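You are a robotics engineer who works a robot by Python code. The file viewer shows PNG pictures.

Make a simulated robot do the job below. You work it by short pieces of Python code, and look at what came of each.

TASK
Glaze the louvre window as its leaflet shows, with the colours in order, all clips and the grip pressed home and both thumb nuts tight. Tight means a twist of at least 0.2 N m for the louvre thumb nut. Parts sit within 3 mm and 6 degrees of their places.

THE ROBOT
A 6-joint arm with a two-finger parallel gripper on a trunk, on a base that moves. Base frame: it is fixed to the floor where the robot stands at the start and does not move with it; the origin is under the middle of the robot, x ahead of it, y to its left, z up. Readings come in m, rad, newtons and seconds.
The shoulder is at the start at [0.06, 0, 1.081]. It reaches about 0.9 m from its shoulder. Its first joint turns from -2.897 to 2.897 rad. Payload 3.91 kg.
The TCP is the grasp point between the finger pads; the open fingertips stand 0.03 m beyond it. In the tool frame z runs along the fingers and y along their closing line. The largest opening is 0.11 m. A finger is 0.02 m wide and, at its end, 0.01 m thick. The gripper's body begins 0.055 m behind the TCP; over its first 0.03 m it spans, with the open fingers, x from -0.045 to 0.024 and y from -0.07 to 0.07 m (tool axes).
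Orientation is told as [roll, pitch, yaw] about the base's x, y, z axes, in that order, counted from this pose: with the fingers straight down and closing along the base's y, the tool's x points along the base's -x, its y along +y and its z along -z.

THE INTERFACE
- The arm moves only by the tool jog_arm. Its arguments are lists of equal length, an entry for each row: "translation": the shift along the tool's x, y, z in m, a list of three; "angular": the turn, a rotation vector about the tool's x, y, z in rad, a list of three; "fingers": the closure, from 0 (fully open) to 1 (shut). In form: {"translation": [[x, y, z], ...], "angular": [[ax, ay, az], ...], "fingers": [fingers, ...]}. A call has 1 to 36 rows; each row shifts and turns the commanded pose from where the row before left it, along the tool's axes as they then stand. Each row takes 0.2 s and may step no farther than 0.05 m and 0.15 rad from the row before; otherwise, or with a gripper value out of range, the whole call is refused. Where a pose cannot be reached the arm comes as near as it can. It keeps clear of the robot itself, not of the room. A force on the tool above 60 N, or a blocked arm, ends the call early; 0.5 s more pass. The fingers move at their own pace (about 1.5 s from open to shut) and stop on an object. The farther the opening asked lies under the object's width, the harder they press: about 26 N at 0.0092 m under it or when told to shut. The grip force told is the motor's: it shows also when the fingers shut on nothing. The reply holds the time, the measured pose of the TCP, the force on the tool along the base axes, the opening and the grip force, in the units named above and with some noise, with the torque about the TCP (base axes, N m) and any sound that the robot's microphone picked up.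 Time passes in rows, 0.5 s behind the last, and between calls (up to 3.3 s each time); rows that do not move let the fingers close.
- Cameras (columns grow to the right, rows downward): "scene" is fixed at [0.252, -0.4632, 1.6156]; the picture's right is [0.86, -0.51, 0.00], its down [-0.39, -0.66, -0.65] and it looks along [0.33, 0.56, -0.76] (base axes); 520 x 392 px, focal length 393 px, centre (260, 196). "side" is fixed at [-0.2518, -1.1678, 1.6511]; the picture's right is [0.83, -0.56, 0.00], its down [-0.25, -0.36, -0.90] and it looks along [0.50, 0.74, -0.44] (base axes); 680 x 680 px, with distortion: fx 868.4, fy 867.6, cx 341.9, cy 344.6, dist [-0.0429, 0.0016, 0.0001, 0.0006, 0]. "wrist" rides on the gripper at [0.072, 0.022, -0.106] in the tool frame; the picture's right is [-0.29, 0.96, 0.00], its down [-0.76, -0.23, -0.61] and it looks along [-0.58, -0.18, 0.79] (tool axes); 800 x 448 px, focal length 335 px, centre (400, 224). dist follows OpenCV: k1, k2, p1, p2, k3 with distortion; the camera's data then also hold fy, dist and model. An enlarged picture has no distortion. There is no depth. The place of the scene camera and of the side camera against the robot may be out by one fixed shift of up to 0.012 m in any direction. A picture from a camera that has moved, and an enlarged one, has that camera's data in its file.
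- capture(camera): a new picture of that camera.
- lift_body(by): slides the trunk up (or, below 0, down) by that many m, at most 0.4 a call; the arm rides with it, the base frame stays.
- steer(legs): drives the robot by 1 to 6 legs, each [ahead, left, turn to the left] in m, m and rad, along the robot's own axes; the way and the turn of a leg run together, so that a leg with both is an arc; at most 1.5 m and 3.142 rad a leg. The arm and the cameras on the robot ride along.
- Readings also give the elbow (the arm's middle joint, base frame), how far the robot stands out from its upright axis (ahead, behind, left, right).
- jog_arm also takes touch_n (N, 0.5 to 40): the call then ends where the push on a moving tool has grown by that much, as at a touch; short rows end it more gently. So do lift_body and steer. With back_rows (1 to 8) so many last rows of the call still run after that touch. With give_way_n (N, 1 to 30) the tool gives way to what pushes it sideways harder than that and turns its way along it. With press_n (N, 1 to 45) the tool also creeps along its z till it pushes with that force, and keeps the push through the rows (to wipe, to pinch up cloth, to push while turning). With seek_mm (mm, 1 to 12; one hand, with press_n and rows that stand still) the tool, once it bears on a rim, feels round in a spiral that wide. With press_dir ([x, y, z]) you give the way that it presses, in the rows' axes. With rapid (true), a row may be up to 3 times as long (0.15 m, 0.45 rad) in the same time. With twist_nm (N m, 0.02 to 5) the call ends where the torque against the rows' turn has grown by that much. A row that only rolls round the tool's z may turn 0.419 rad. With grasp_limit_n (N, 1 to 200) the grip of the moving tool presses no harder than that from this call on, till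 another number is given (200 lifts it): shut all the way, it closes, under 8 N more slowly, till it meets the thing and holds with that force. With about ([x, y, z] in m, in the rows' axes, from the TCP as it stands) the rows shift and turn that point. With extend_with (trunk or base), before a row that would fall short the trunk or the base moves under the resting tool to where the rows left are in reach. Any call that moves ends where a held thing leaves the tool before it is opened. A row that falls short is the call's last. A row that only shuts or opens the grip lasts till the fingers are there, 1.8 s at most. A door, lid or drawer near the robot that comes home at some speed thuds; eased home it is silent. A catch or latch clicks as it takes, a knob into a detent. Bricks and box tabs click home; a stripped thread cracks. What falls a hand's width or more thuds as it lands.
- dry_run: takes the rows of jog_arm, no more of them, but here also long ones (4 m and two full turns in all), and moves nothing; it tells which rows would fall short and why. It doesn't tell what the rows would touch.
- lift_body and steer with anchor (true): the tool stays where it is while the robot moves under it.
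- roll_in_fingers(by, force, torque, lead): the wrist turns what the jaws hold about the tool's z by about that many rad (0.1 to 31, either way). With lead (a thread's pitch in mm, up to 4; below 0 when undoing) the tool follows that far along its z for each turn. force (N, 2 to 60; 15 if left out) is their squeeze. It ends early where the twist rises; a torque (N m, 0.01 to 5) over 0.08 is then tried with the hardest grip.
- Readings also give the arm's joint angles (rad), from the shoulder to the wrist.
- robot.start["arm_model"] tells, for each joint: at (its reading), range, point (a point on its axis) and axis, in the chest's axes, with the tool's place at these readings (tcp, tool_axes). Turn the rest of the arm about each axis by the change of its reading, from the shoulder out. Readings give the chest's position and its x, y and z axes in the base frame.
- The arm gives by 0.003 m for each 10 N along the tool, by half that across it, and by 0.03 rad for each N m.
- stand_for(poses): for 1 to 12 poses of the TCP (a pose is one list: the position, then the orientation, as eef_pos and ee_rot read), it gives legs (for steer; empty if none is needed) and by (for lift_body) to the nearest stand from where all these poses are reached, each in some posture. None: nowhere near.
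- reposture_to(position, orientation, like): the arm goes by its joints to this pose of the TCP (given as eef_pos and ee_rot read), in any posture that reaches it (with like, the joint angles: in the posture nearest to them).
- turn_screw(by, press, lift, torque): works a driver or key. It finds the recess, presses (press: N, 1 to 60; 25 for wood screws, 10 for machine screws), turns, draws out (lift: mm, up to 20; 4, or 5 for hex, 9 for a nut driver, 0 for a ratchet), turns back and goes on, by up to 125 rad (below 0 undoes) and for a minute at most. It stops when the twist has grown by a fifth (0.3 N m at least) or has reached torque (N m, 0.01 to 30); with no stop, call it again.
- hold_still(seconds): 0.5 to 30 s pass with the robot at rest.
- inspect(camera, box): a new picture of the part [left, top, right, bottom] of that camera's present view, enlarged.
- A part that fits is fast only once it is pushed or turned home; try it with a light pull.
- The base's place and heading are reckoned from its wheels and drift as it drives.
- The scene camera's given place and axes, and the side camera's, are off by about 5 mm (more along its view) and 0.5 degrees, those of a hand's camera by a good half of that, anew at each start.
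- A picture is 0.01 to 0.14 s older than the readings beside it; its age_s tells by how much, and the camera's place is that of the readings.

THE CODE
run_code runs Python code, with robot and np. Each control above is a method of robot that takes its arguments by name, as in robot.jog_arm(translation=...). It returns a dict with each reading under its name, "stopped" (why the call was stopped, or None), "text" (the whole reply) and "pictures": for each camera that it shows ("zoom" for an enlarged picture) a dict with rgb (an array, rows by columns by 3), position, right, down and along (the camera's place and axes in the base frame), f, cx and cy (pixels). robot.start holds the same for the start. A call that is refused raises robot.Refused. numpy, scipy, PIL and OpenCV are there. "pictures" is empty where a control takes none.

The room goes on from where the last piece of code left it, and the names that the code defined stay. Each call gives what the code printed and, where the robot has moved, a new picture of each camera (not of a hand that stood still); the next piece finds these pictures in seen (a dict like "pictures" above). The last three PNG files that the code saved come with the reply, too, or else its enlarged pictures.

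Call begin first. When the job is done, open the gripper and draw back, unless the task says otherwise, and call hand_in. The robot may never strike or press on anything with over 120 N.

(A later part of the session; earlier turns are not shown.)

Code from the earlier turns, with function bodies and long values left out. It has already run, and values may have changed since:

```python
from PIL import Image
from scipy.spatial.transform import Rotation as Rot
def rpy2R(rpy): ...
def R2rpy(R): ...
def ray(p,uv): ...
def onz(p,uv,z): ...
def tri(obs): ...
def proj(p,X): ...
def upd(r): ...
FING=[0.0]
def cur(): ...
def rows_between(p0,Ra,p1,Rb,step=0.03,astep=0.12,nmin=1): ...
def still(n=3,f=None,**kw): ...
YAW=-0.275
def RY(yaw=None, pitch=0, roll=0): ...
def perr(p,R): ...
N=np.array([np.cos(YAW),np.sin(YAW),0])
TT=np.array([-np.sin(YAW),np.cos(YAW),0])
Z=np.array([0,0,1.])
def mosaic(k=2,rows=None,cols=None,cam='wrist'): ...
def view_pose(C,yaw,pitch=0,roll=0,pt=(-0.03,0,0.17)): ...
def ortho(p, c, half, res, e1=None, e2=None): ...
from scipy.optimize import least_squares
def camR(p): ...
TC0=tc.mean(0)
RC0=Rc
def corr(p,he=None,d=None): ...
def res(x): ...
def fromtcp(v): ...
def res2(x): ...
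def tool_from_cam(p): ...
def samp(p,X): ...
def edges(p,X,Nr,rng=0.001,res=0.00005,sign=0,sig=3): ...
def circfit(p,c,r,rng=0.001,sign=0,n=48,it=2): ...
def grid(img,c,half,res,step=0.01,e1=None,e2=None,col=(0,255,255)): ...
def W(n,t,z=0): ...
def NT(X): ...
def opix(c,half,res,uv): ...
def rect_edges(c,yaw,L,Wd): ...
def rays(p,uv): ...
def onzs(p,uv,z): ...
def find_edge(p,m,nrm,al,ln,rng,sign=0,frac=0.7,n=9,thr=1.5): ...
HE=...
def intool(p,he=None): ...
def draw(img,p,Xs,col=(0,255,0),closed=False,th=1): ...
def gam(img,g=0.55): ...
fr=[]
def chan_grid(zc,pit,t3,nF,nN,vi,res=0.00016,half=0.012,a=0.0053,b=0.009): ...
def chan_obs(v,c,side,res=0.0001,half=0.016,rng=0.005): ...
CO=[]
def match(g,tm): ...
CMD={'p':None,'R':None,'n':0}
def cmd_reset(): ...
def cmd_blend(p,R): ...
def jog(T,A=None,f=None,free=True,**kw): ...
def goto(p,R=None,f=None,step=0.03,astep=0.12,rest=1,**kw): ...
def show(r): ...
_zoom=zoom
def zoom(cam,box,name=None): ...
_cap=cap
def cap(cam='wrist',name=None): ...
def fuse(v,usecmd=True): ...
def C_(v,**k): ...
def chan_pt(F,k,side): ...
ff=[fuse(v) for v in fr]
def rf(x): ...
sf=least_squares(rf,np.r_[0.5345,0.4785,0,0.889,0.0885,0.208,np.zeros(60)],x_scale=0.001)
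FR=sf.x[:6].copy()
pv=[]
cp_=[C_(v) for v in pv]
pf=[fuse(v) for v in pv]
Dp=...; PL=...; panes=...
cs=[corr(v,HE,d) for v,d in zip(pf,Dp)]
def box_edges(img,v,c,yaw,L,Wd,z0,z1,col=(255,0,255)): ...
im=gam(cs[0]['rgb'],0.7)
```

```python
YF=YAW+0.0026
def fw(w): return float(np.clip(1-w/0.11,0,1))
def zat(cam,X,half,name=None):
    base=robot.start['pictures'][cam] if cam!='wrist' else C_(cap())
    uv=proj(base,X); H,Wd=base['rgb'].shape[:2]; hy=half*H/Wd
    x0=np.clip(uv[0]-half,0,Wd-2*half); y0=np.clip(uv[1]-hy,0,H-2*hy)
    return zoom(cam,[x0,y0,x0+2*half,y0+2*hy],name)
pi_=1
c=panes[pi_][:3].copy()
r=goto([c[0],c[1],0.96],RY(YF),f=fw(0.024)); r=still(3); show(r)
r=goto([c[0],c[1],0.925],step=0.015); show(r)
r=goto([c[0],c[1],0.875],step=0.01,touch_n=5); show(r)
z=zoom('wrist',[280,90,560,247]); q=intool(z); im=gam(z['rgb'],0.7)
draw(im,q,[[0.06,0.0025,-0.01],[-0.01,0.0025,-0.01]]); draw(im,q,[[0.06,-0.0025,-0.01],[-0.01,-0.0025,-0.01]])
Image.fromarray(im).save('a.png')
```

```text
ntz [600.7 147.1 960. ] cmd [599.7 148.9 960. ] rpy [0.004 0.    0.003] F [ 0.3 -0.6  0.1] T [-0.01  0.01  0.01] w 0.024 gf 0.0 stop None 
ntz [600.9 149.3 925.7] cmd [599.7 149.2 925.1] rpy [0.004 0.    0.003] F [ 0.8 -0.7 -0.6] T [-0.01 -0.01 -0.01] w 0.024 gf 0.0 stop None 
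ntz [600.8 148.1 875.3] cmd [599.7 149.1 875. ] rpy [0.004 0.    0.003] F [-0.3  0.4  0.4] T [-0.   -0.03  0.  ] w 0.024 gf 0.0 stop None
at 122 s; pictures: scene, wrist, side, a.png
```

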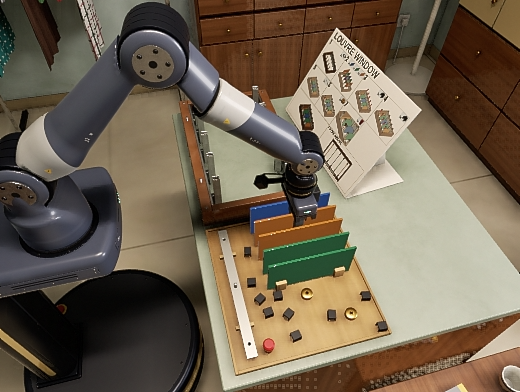

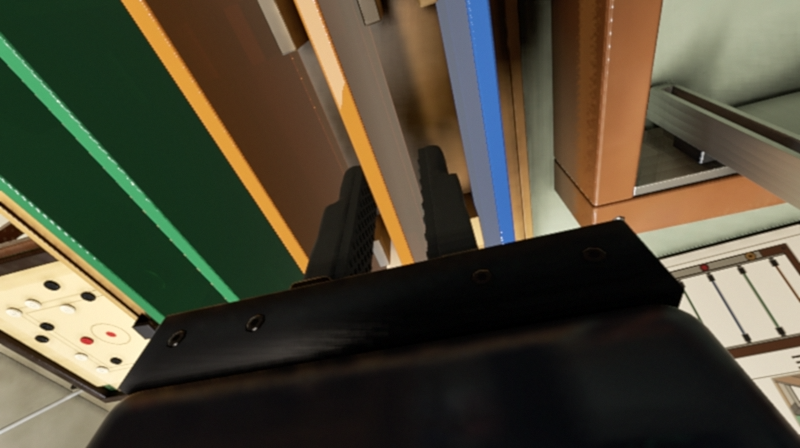

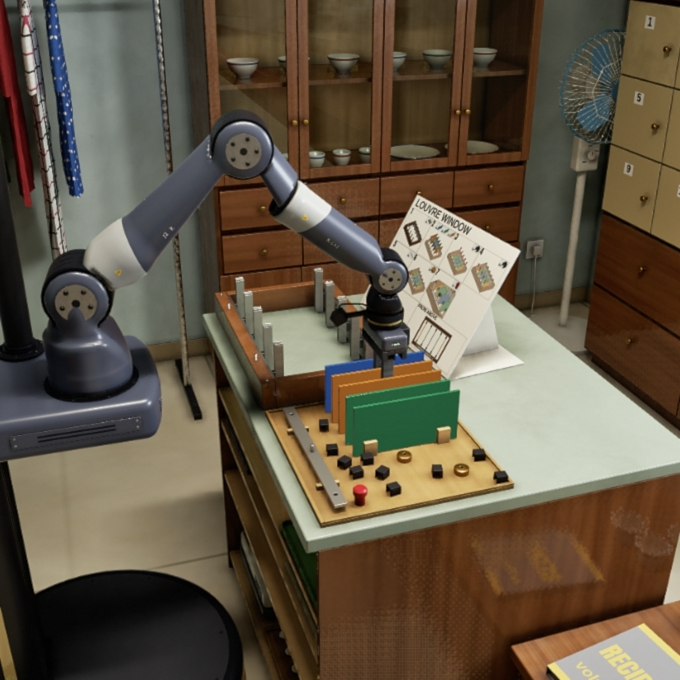

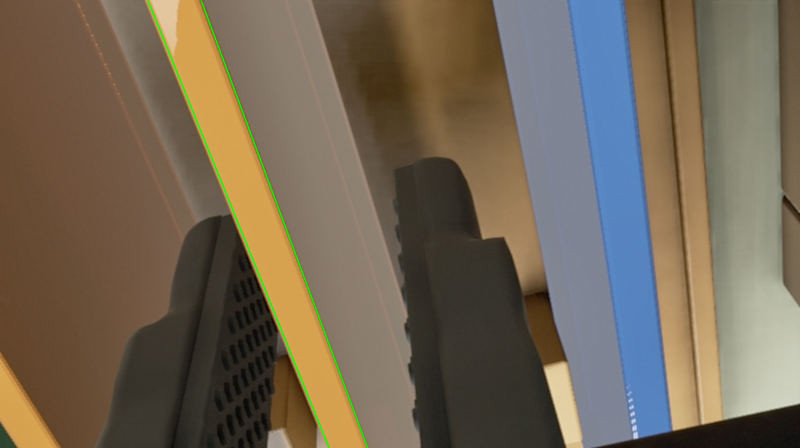

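```python
r=still(1,f=1.0); r=still(4); show(r)
r=goto([c[0],c[1],0.91],step=0.007); show(r)
r=goto([c[0],c[1],1.005],step=0.02); show(r)
r=robot.hold_still(seconds=1.5); print(r['text'])
z=zoom('wrist',[200,0,600,224]); q=intool(z); im=gam(z['rgb'],0.7)
for y,zz in ((0.0025,-0.01),(-0.0025,-0.01),(0.0025,0.09)): draw(im,q,[[0.07,y,zz],[-0.01,y,zz]])
Image.fromarray(im).save('a.png')
```

```text
ntz [600.5 147.7 875.4] cmd [599.7 149.1 875. ] rpy [0.002 0.002 0.001] F [-0.6 -0.3 -0.1] T [ 0.01  0.03 -0.03] w 0.0053 gf 26.0 stop None 
ntz [599.2 150.4 911.3] cmd [599.5 149.3 910.1] rpy [0.004 0.    0.003] F [-0.9 -0.4 -2.5] T [0.03 0.02 0.03] w 0.0053 gf 26.1 stop None 
ntz [ 600.7  150.4 1003.7] cmd [ 599.7  149.3 1004.9] rpy [0.004 0.002 0.003] F [ 0.5 -0.2 -3.1] T [-0.02 -0.01  0.03] w 0.0053 gf 26.2 stop None 
time: 127.9
eef_pos: [0.619, -0.0185, 1.0035]
ee_rot: [0.004, 0.002, -0.272]
ft_force: [0.1, 0.3, -2.4]
mean force: [0.14, -0.02, -2.8]
torque: [0.02, -0.02, 0.0]
grip_width: 0.0053
grip_force: 26.2
joint angles: [0.145, 0.752, 0.0, 1.215, 0.005, 1.175, -0.152]
elbow: [0.3464, 0.1014, 1.3681]
trunk travel left (down, up): [-0.521, 0.069]
robot x, y, heading: [0.0819, 0.2115, -0.278]
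stands out: [0.626, 0.296, 0.296, 0.296]
chest position: [0.0822, 0.2125, 1.0804]
chest axes: [[0.9615, -0.2749, -0.0011], [0.2749, 0.9615, -0.0003], [0.0011, -0.0001, 1.0]]
at 128 s; pictures: scene, wrist, side, a.png
```

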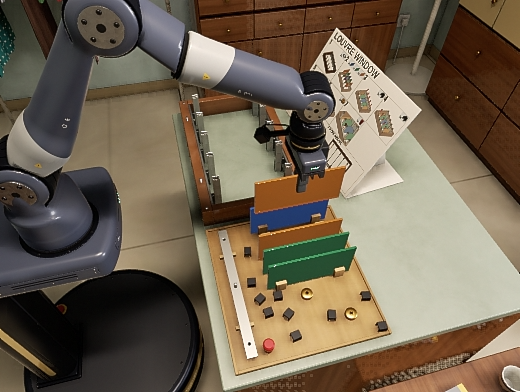

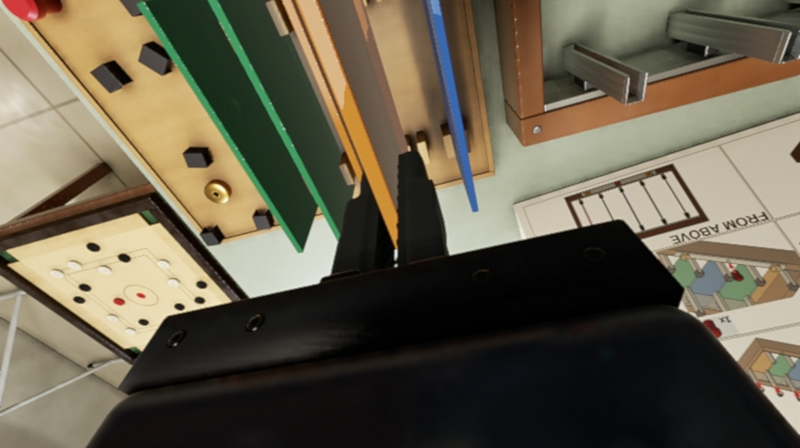

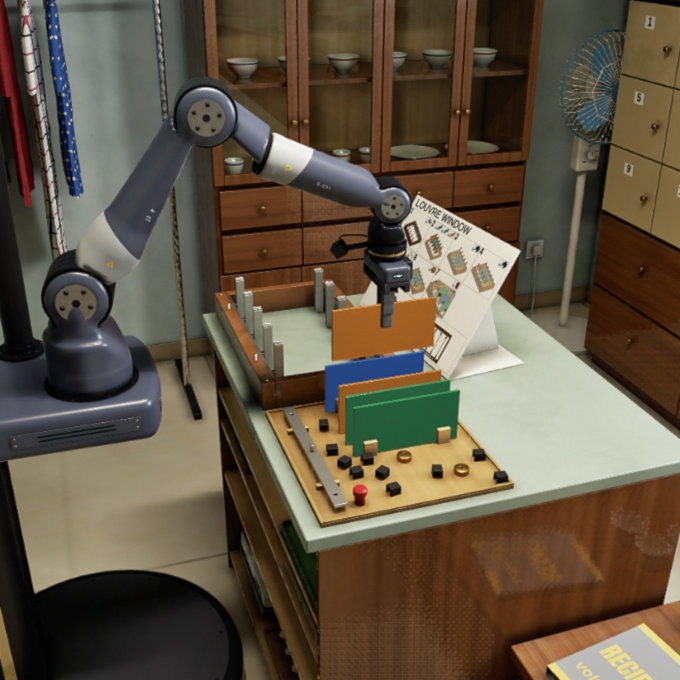

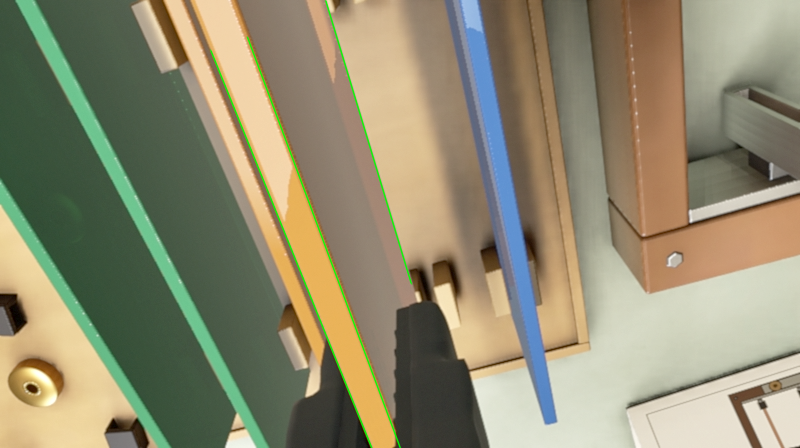

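```python
def slot(k): return (chan_pt(FR,k,1)+chan_pt(FR,k,-1))/2
def check_ends(k,name='a.png',dz=0.003):
    ims=[]
    for cam,half in (('scene',43),('side',56)):
        row=[]
        for sd in (-1,1):
            z=zat(cam,chan_pt(FR,k,sd)+Z*dz,half); im=z['rgb']; h,w=im.shape[:2]
            if cam=='side': im=im[h//2-196:h//2+196,w//2-260:w//2+260]
            row.append(im)
        ims.append(np.hstack(row))
    Image.fromarray(np.vstack(ims)).save(name)
k=4; s_=slot(k)
goto(W(0.54,0.2,1.01),RY(YF),step=0.025)
goto([s_[0],s_[1],1.01],step=0.025)
r=goto([s_[0],s_[1],0.985],step=0.008); show(r)
check_ends(k)
```

```text
ntz [533.2 654.4 983. ] cmd [533.7 654.3 984.9] rpy [0.001 0.002 0.001] F [-0.9  0.6 -1.6] T [-0.01 -0.01  0.01] w 0.0053 gf 25.7 stop None
at 135 s; pictures: scene, wrist, side, a.png
```

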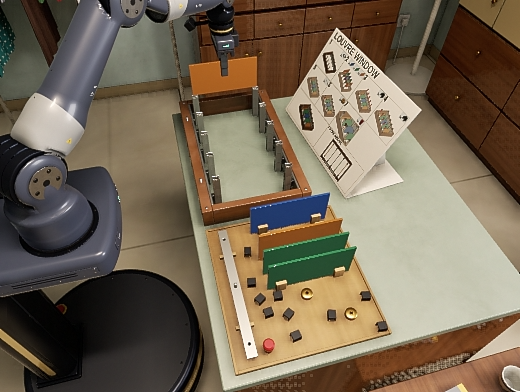

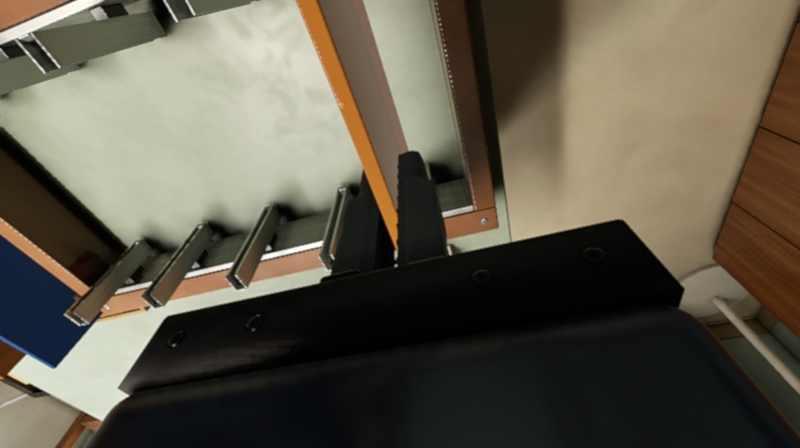

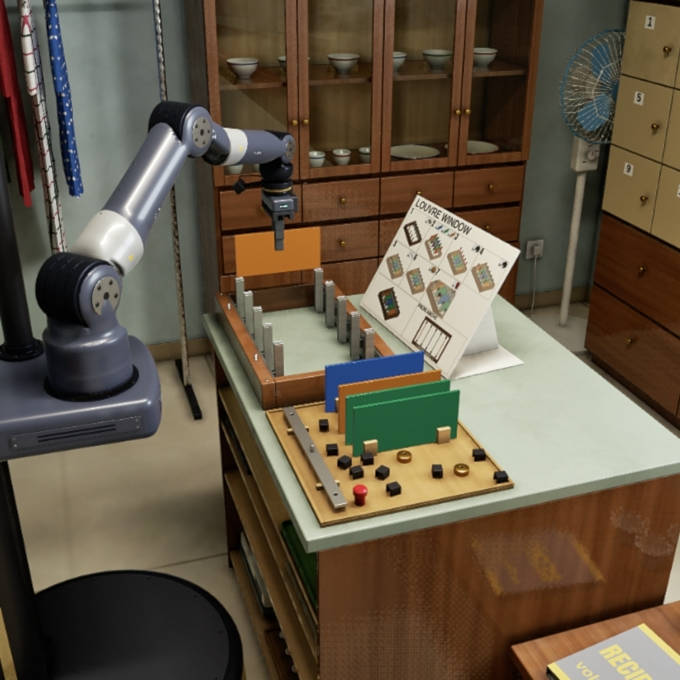

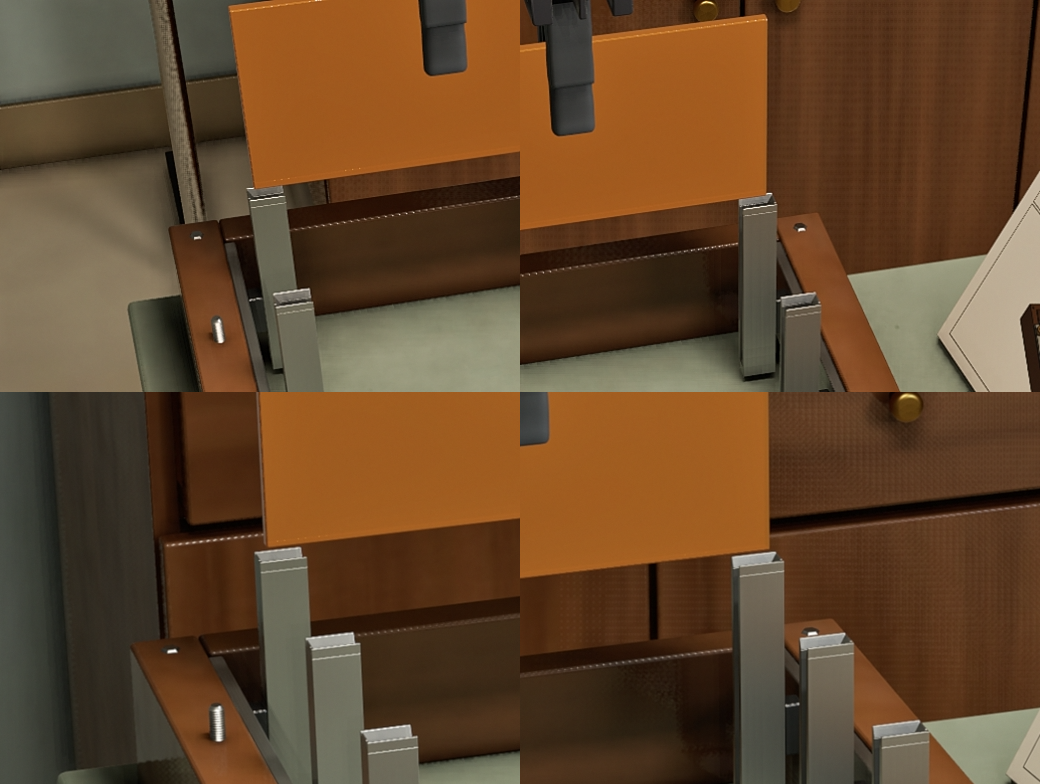

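```python
def down(d,step=0.002,touch=5,rest=2,**kw):
    n=int(np.ceil(abs(d)/step-1e-9)); T=[(CMD['R'].T@np.array([0,0,-d/n])).tolist()]*n
    return jog(T+[[0,0,0]]*rest,touch_n=touch,**kw)
r=down(0.008,0.001,4); show(r)
if not r['stopped']: r=down(0.012,0.002,5); show(r)
print(r['text'])
check_ends(k)
```

```text
ntz [534.6 653.9 976.5] cmd [533.7 654.3 976.9] rpy [0.001 0.002 0.001] F [ 0.7 -0.5 -2.3] T [0.02 0.01 0.01] w 0.0053 gf 25.9 stop None 
ntz [535.6 653.8 964.6] cmd [533.8 654.3 964.8] rpy [0.001 0.002 0.001] F [-0.5  0.7 -2.5] T [ 0.04 -0.02  0.04] w 0.0053 gf 25.9 stop None 
time: 139.3
eef_pos: [0.693, 0.4838, 0.9646]
ee_rot: [0.001, 0.002, -0.274]
ft_force: [-0.3, 0.8, -2.5]
mean force: [0.36, 0.32, -2.37]
torque: [0.03, -0.03, 0.04]
grip_width: 0.0053
grip_force: 25.9
joint angles: [-0.757, 1.066, 0.0, 0.759, 0.002, 1.316, 0.75]
elbow: [0.4085, 0.3343, 1.2862]
joints allow a turn about the tool's z of: [2.269, -3.665]
trunk travel left (down, up): [-0.521, 0.069]
robot x, y, heading: [0.0819, 0.2115, -0.278]
stands out: [0.568, 0.296, 0.485, 0.296]
chest position: [0.0816, 0.2151, 1.0809]
chest axes: [[0.9615, -0.2749, -0.001], [0.2749, 0.9615, -0.0016], [0.0014, 0.0013, 1.0]]
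at 139 s; pictures: scene, wrist, side, a.png
```

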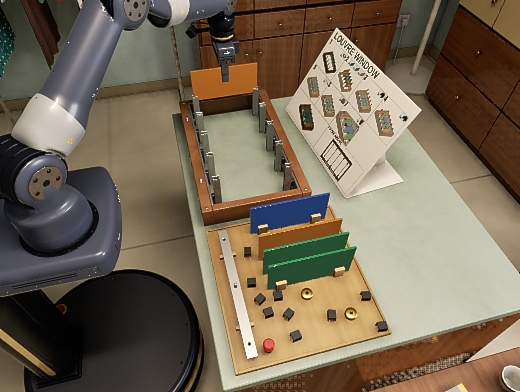

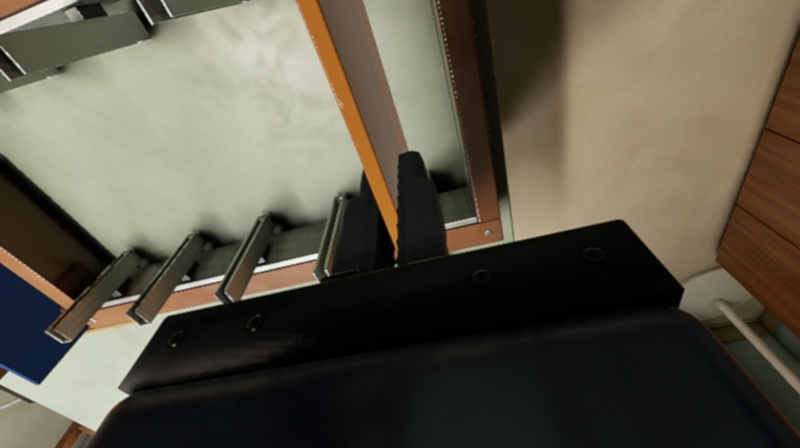

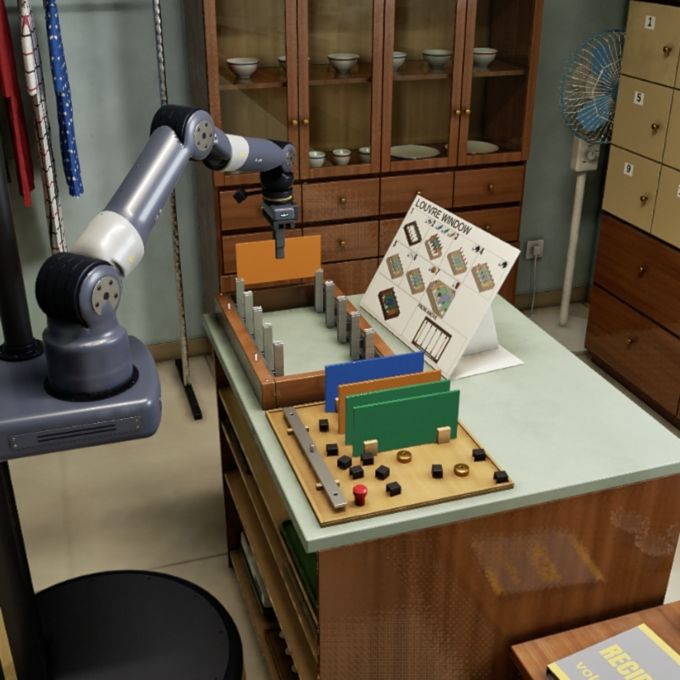

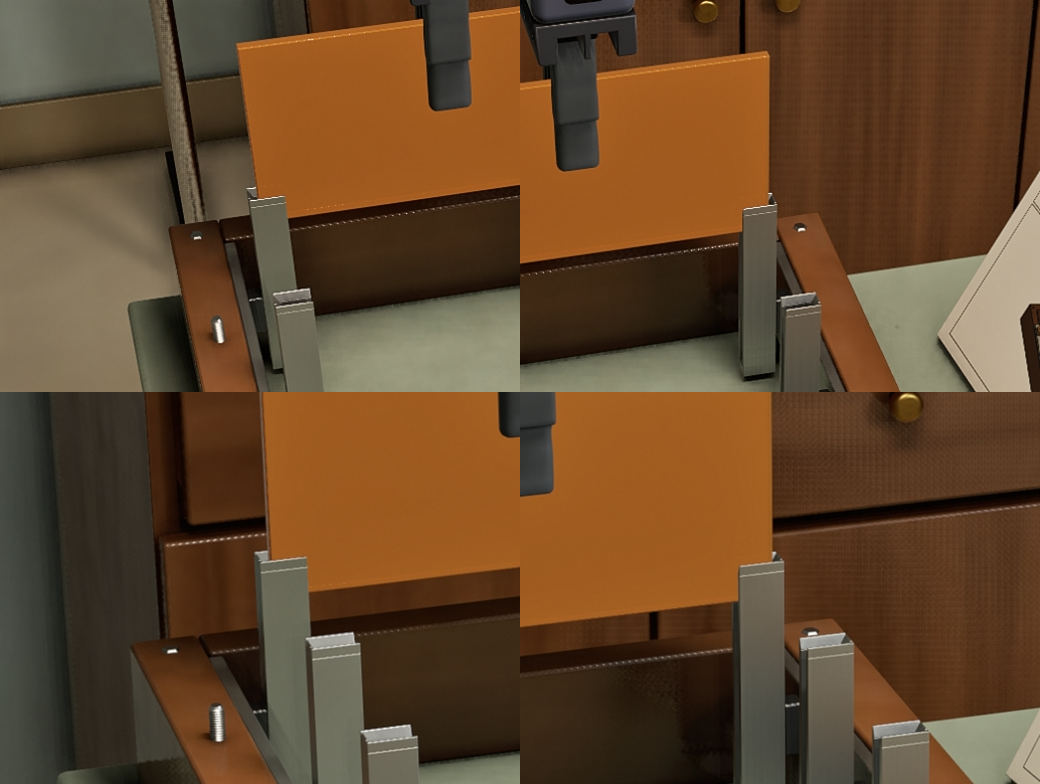

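```python
r=down(0.075,0.004,6); show(r)
if not r['stopped']: r=down(0.022,0.001,5); show(r)
print(r['stopped']); r=still(4,free=False); show(r)
check_ends(k)
```

```text
ntz [535.9 652.6 889. ] cmd [533.9 654.2 889.8] rpy [0.001 0.002 0.001] F [-0.4  0.7 -2.4] T [-0.01  0.01  0.  ] w 0.0053 gf 26.2 stop None 
ntz [536.4 654.  876. ] cmd [536.4 654.  876. ] rpy [0.001 0.    0.003] F [-0.2  0.2 -2. ] T [ 0.02 -0.01  0.01] w 0.0053 gf 25.7 stop stopped in row 18: the force on the tool changed by as much as was asked; the commanded pose now lies on the row's line, as far along as the tool got 
stopped in row 18: the force on the tool changed by as much as was asked; the commanded pose now lies on the row's line, as far along as the tool got
ntz [536.  654.2 876. ] cmd [536.4 654.  876. ] rpy [0.001 0.002 0.001] F [ 0.5 -1.4 -1.7] T [-0.01 -0.02 -0.03] w 0.0053 gf 25.9 stop None
at 149 s; pictures: scene, wrist, side, a.png
```

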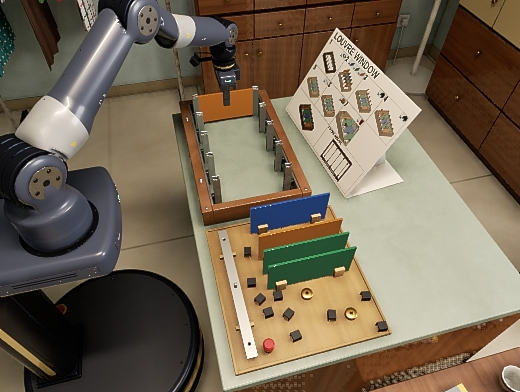

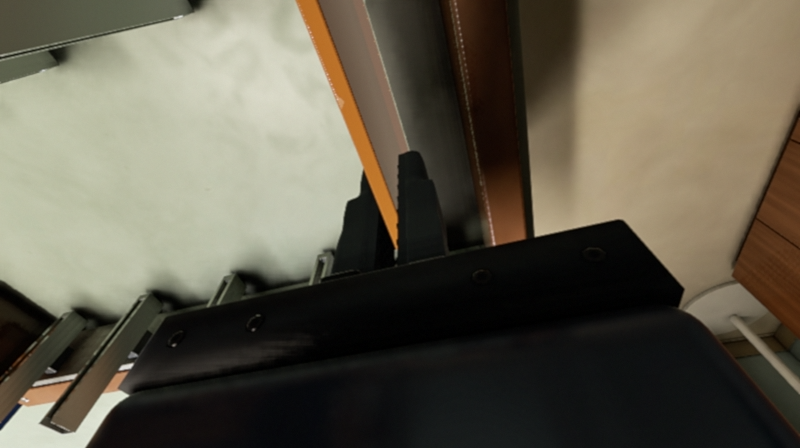

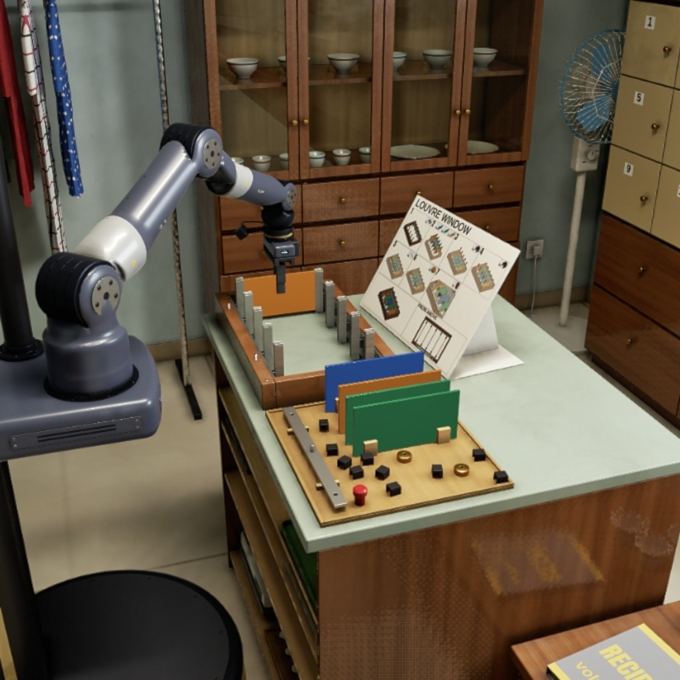

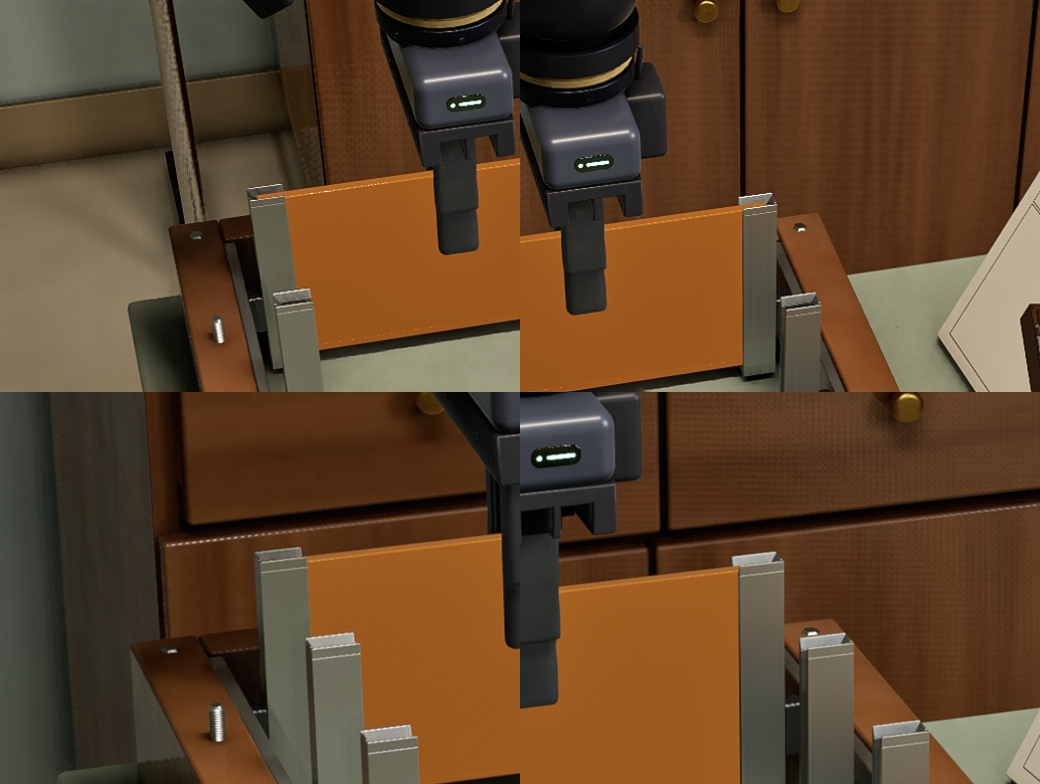

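```python
import re
def jog(T,A=None,f=None,free=True,**kw):
    if A is None: A=[[0,0,0]]*len(T)
    if f is not None and np.isscalar(f): FING[0]=f
    F=[FING[0]]*len(T) if (f is None or np.isscalar(f)) else list(f)
    FING[0]=F[-1]
    r=upd(robot.jog_arm(translation=[list(map(float,t)) for t in T],angular=[list(map(float,a)) for a in A],fingers=[float(x) for x in F],**kw))
    p,R=cur()
    special=any(k in kw for k in ('give_way_n','about','seek_mm','back_rows'))
    if r['stopped'] and "lies on the row's line" in r['stopped'] and np.abs(A).sum()<1e-6 and not special and 'press_n' not in kw:
        d=CMD['R']@np.sum(T,0); d/=np.linalg.norm(d); CMD['p']=CMD['p']+d*((p-CMD['p'])@d); CMD['n']=min(CMD['n'],6); r['stopped']='touch'; return r
    if r['stopped'] or special or CMD['p'] is None: cmd_reset(); return r
    for t,a in zip(T,A):
        CMD['p']=CMD['p']+CMD['R']@np.array(t,float); CMD['R']=CMD['R']@Rot.from_rotvec(a).as_matrix()
    if 'press_n' in kw:
        d=CMD['R'][:,2]; CMD['p']=CMD['p']+d*((p-CMD['p'])@d); CMD['n']=2; return r
    if np.linalg.norm(p-CMD['p'])>0.008: print('pose off the command by',p-CMD['p']); cmd_reset()
    elif free and np.abs(T).sum()+np.abs(A).sum()>0.002: cmd_blend(p,R)
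    return r
CMD['p']=W(0.5339,0.6542,0.876); CMD['R']=RY(YF); CMD['n']=5
def release_up(w=0.022,z=0.96):
    r=still(1,f=fw(w),free=False); r=still(2,free=False); show(r)
    r=goto([*CMD['p'][:2],z],step=0.015); return r
def pick_pane(i):
    c=panes[i][:3]
    r=goto([c[0],c[1],0.96],RY(YF),f=fw(0.024)); assert not r['stopped']
    r=goto([c[0],c[1],0.925],step=0.015)
    r=goto([c[0],c[1],0.875],step=0.01,touch_n=5); show(r); assert not r['stopped']
    r=still(1,f=1.0); r=still(4); show(r); assert 0.004<r['grip_width']<0.007
    r=goto([c[0],c[1],0.91],step=0.007)
    r=goto([c[0],c[1],1.005],step=0.02); show(r)
def put_pane(k):
    s_=slot(k)
    goto(W(0.54,0.2,1.01),RY(YF),step=0.025)
    goto([s_[0],s_[1],1.01],step=0.025)
    r=goto([s_[0],s_[1],0.985],step=0.008); show(r)
    r=down(0.008,0.001,4); show(r)
    if r['stopped']: return False
    r=down(0.012,0.002,5); show(r)
    if r['stopped']: return False
    r=down(0.078,0.004,6); show(r)
    if r['stopped']: return False
    r=down(0.020,0.001,5); show(r)
    return r['stopped'] and r['eef_pos'][2]<0.8785
release_up()
pick_pane(3); ok=put_pane(3); print(ok)
check_ends(3)
```

```text
ntz [534.4 653.7 876.1] cmd [533.9 654.2 876. ] rpy [0.001 0.002 0.001] F [-0.   0.8 -1.2] T [-0.    0.01  0.01] w 0.0221 gf 0.0 stop None 
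ntz [599.6  67.6 874.9] cmd [599.7  69.2 875. ] rpy [-0.001  0.004  0.001] F [ 0.2  1.  -0.9] T [-0.01 -0.    0.01] w 0.0242 gf 0.0 stop None 
ntz [597.8  67.6 874.8] cmd [599.7  69.2 875. ] rpy [0.001 0.004 0.001] F [-0.1  1.2  0.3] T [ 0.03  0.02 -0.04] w 0.0054 gf 26.3 stop None 
ntz [ 599.1   68.9 1007.8] cmd [ 599.6   69.4 1005.3] rpy [-0.001  0.004  0.001] F [ 1.  -0.  -2.5] T [-0.03 -0.02  0.02] w 0.0054 gf 25.6 stop None 
ntz [535.3 564.6 984.9] cmd [534.  566.2 985. ] rpy [-0.003  0.001  0.002] F [-0.4  1.1 -3.3] T [ 0.01  0.   -0.01] w 0.0054 gf 26.5 stop None 
ntz [534.2 565.6 977.8] cmd [534.  566.1 977. ] rpy [-0.002 -0.003  0.   ] F [ 0.1  0.8 -2.4] T [ 0.02  0.02 -0.02] w 0.0054 gf 25.3 stop None 
ntz [533.3 564.7 974.5] cmd [534.  566.1 974.5] rpy [-0.002  0.004  0.002] F [-2.1  0.8 -3.3] T [0.02 0.15 0.03] w 0.0054 gf 25.7 stop touch 
False
at 175 s; pictures: scene, wrist, side, a.png
```

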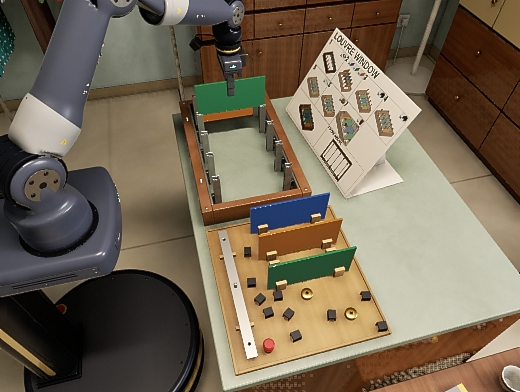

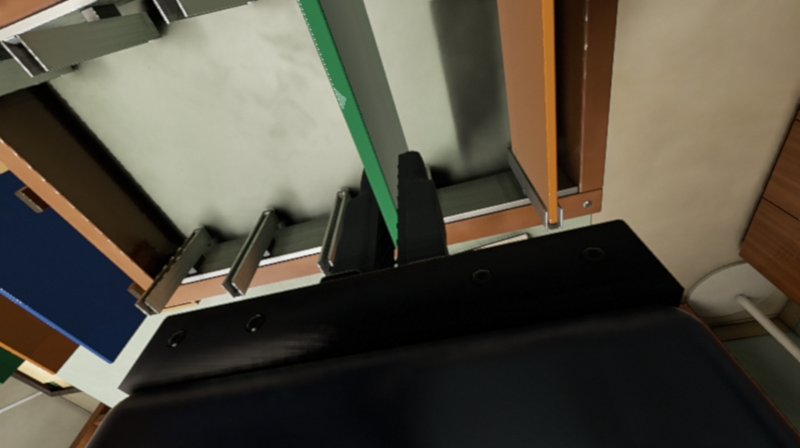

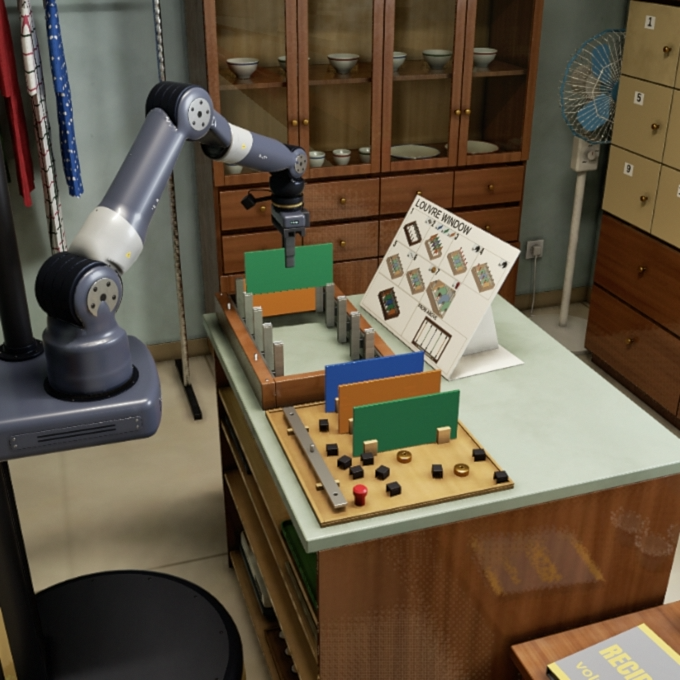

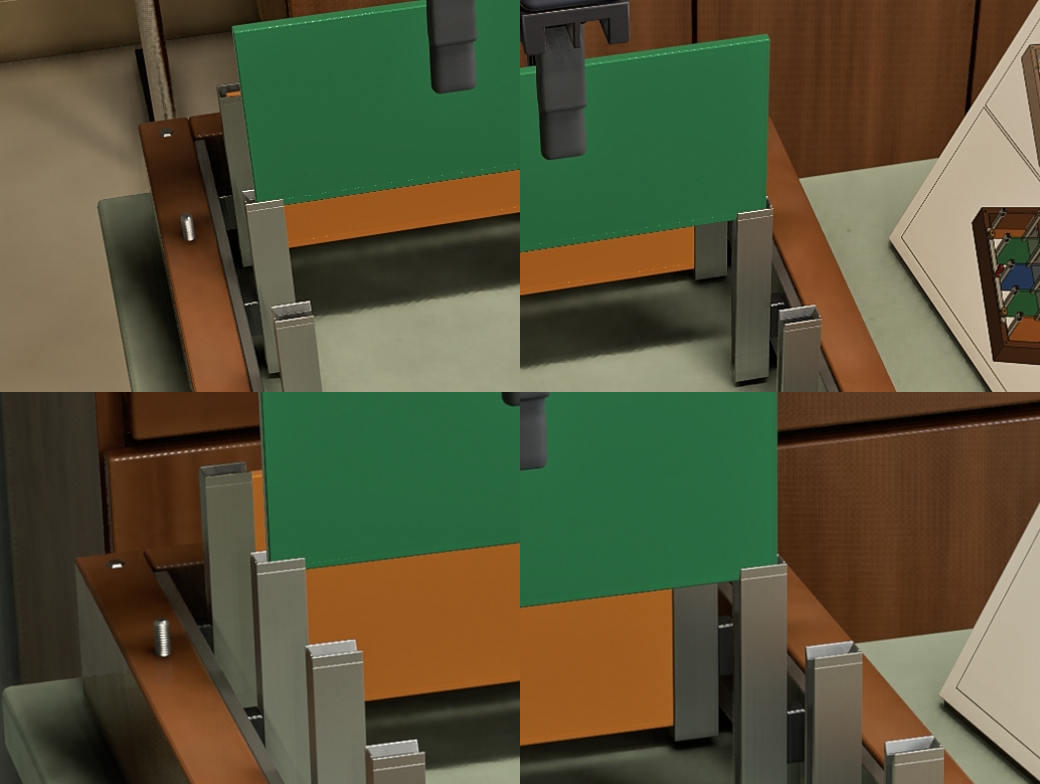

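```python
r=goto(CMD['p']-N*0.0012,free=False,rest=3); show(r)
r=down(0.01,0.002,5); show(r)
if not r['stopped']: r=down(CMD['p'][2]-0.886,0.004,6); show(r)
if not r['stopped']: r=down(0.020,0.001,5); show(r)
check_ends(3)
```

```text
ntz [534.1 564.8 977.6] cmd [532.8 566.1 974.5] rpy [ 0.    -0.003 -0.001] F [ 0.4  1.4 -1.9] T [ 0.11 -0.04 -0.08] w 0.0054 gf 26.3 stop None 
ntz [532.7 565.2 965.4] cmd [532.8 566.  964.6] rpy [-0.003 -0.002  0.001] F [ 0.5 -0.2 -2.2] T [ 0.01  0.   -0.01] w 0.0054 gf 26.3 stop None 
ntz [534.  565.4 915.3] cmd [532.8 566.  915.3] rpy [-0.001 -0.002  0.001] F [-0.1  3.2 -2.5] T [ 0.12 -0.01  0.  ] w 0.0054 gf 26.3 stop touch
at 181 s; pictures: scene, wrist, side, a.png
```

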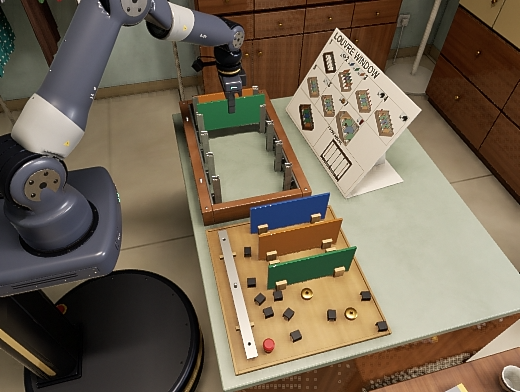

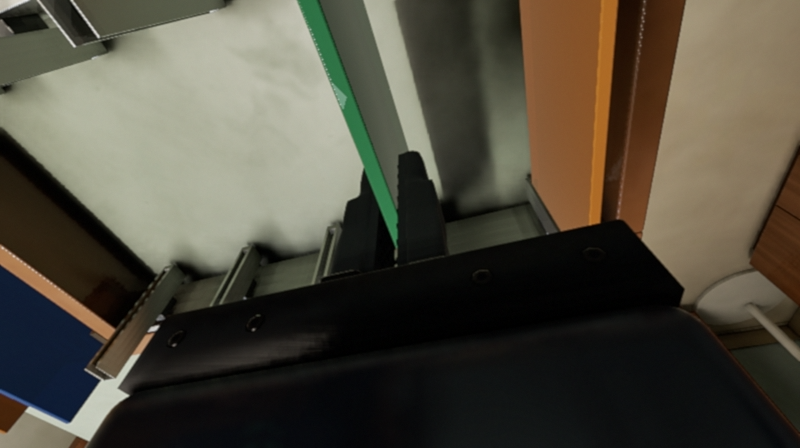

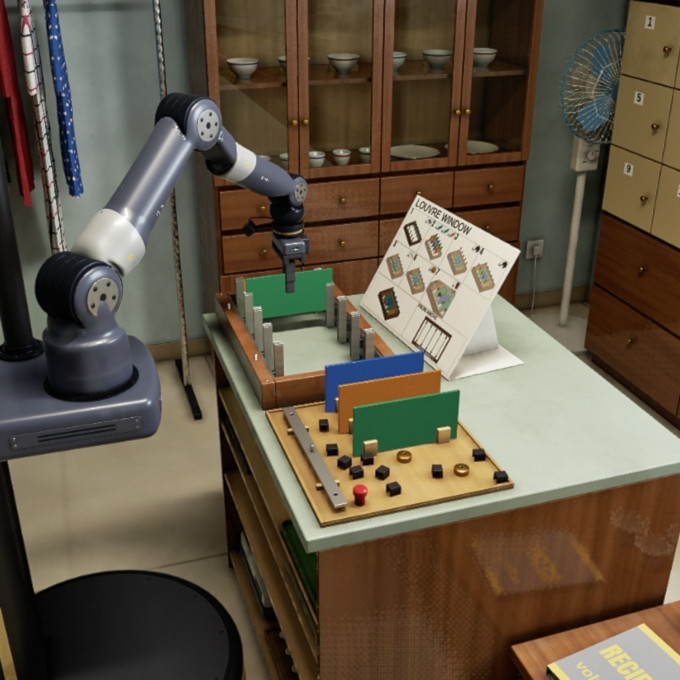

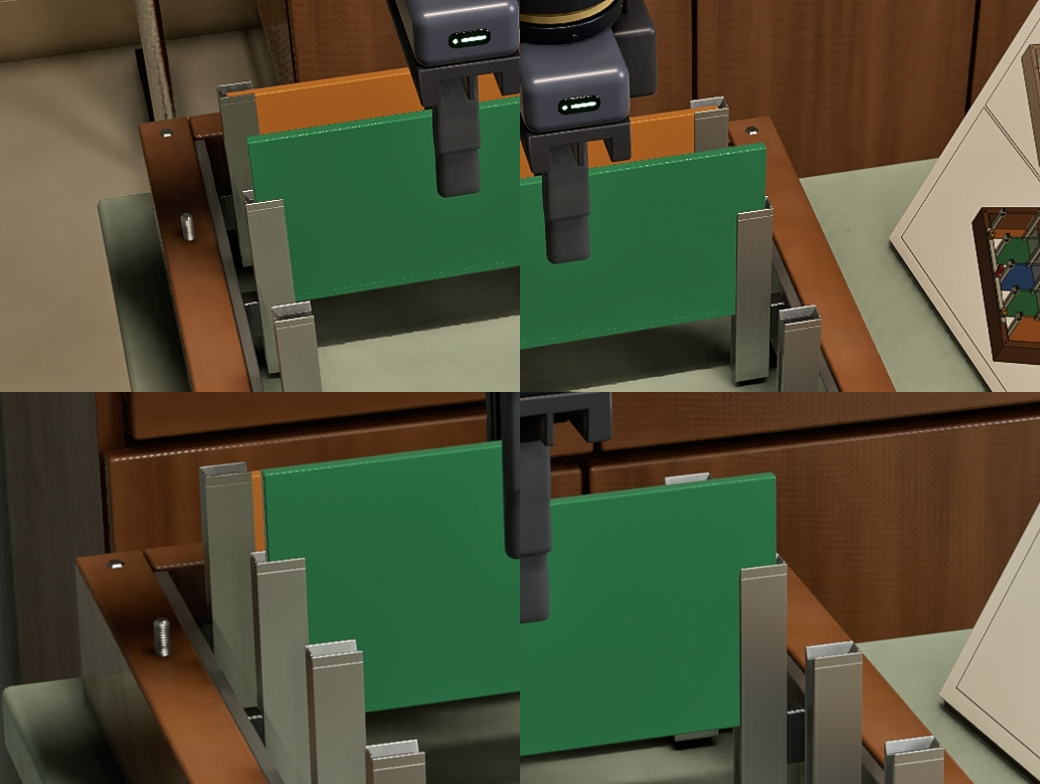

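```python
def meanF(r):
    m=re.search(r'mean force: \[(.*?)\]',r['text']); return NT(np.array([float(x) for x in m.group(1).split(',')])) if m else NT(r['ft_force'])
def seat_pane():
    for tries in range(7):
        z=CMD['p'][2]
        if z>0.968: r=down(z-0.965,0.0015,5)
        elif z>0.888: r=down(z-0.886,0.004,6)
        else: r=down(z-0.866,0.001,5)
        show(r)
        if r['stopped']:
            if r['eef_pos'][2]<0.8785: return True
            r=still(4,free=False); F=meanF(r); print('  F',F)
            d=np.clip(F[:2]*0.0003,-0.0012,0.0012); goto(CMD['p']+W(d[0],d[1],0.0005),free=False)
    return False
def put_pane(k,off=(-0.0009,0.0004)):
    s_=slot(k)+W(*off)
    goto(W(0.54,0.2,1.01),RY(YF),step=0.025)
    goto([s_[0],s_[1],1.01],step=0.025)
    r=goto([s_[0],s_[1],0.985],step=0.008); show(r)
    return seat_pane()
goto(CMD['p']+TT*0.0007,free=False)
ok=seat_pane(); print(ok)
if ok:
    release_up(); pick_pane(0); ok=put_pane(2); print(ok)
check_ends(2)
```

```text
ntz [534.5 566.  885.2] cmd [533.  566.6 885.9] rpy [-0.003 -0.001  0.001] F [-2.5  0.7 -1.9] T [0.04 0.06 0.01] w 0.0054 gf 25.8 stop None 
ntz [533.2 565.5 880.9] cmd [533.  566.6 880.9] rpy [-0.003 -0.002  0.001] F [-0.8  0.8 -3.1] T [ 0.02 -0.03  0.01] w 0.0054 gf 26.4 stop touch 
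  F [ 0.0335  0.5809 -2.96  ]
ntz [533.3 566.1 879.8] cmd [533.  566.8 879.8] rpy [-0.001 -0.001  0.001] F [-0.3  1.1 -3.2] T [0.07 0.07 0.03] w 0.0054 gf 26.1 stop touch 
  F [-0.7476  1.1398 -2.72  ]
ntz [533.4 566.4 877.4] cmd [532.8 567.1 877.4] rpy [-0.005 -0.001  0.001] F [ 0.6 -0.3 -1.6] T [-0.04  0.06  0.  ] w 0.0054 gf 25.5 stop touch 
True
ntz [534.  566.4 877.4] cmd [532.8 567.1 877.4] rpy [-0.004  0.003  0.001] F [-0.6  0.4 -0.3] T [0.   0.   0.01] w 0.0221 gf 0.1 stop None 
ntz [600.1 188.6 876.6] cmd [599.5 188.8 875.2] rpy [0.002 0.001 0.   ] F [0.6 1.1 0.3] T [0.   0.02 0.01] w 0.0243 gf 0.0 stop None 
ntz [599.7 188.1 876.7] cmd [599.5 188.8 875.2] rpy [ 0.002 -0.004  0.001] F [-0.3  0.7  0.4] T [ 0.07 -0.   -0.02] w 0.0054 gf 26.2 stop None 
ntz [ 600.   190.1 1003.2] cmd [ 599.4  188.9 1004.8] rpy [ 0.001 -0.004  0.001] F [-1.   0.6 -3.5] T [ 0.03 -0.01  0.01] w 0.0054 gf 26.7 stop None 
ntz [532.2 476.  984.5] cmd [533.1 478.5 985. ] rpy [-0.001 -0.004  0.001] F [-0.1 -0.3 -2.1] T [-0.02  0.    0.  ] w 0.0054 gf 25.4 stop None 
ntz [533.9 477.  964.2] cmd [533.2 478.4 964.9] rpy [ 0.002 -0.004  0.001] F [-0.5  0.2 -3.6] T [0.09 0.01 0.01] w 0.0054 gf 26.1 stop None 
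ntz [533.4 477.2 922.9] cmd [533.2 478.4 922.9] rpy [-0.001 -0.004  0.001] F [ 0.5  0.9 -1.5] T [0.02 0.01 0.03] w 0.0054 gf 25.7 stop touch 
  F [-0.263   1.4844 -1.96  ]
ntz [534.4 477.6 887.1] cmd [533.3 478.7 886.2] rpy [-0.001 -0.004  0.001] F [-0.2 -0.5 -3. ] T [0.03 0.01 0.02] w 0.0054 gf 25.8 stop None 
ntz [533.9 476.8 876.5] cmd [533.3 478.7 876.5] rpy [-0.001 -0.004  0.001] F [ 0.3 -0.2 -2.8] T [-0.02 -0.05  0.01] w 0.0054 gf 25.9 stop touch 
True
at 225 s; pictures: scene, wrist, side, a.png
```

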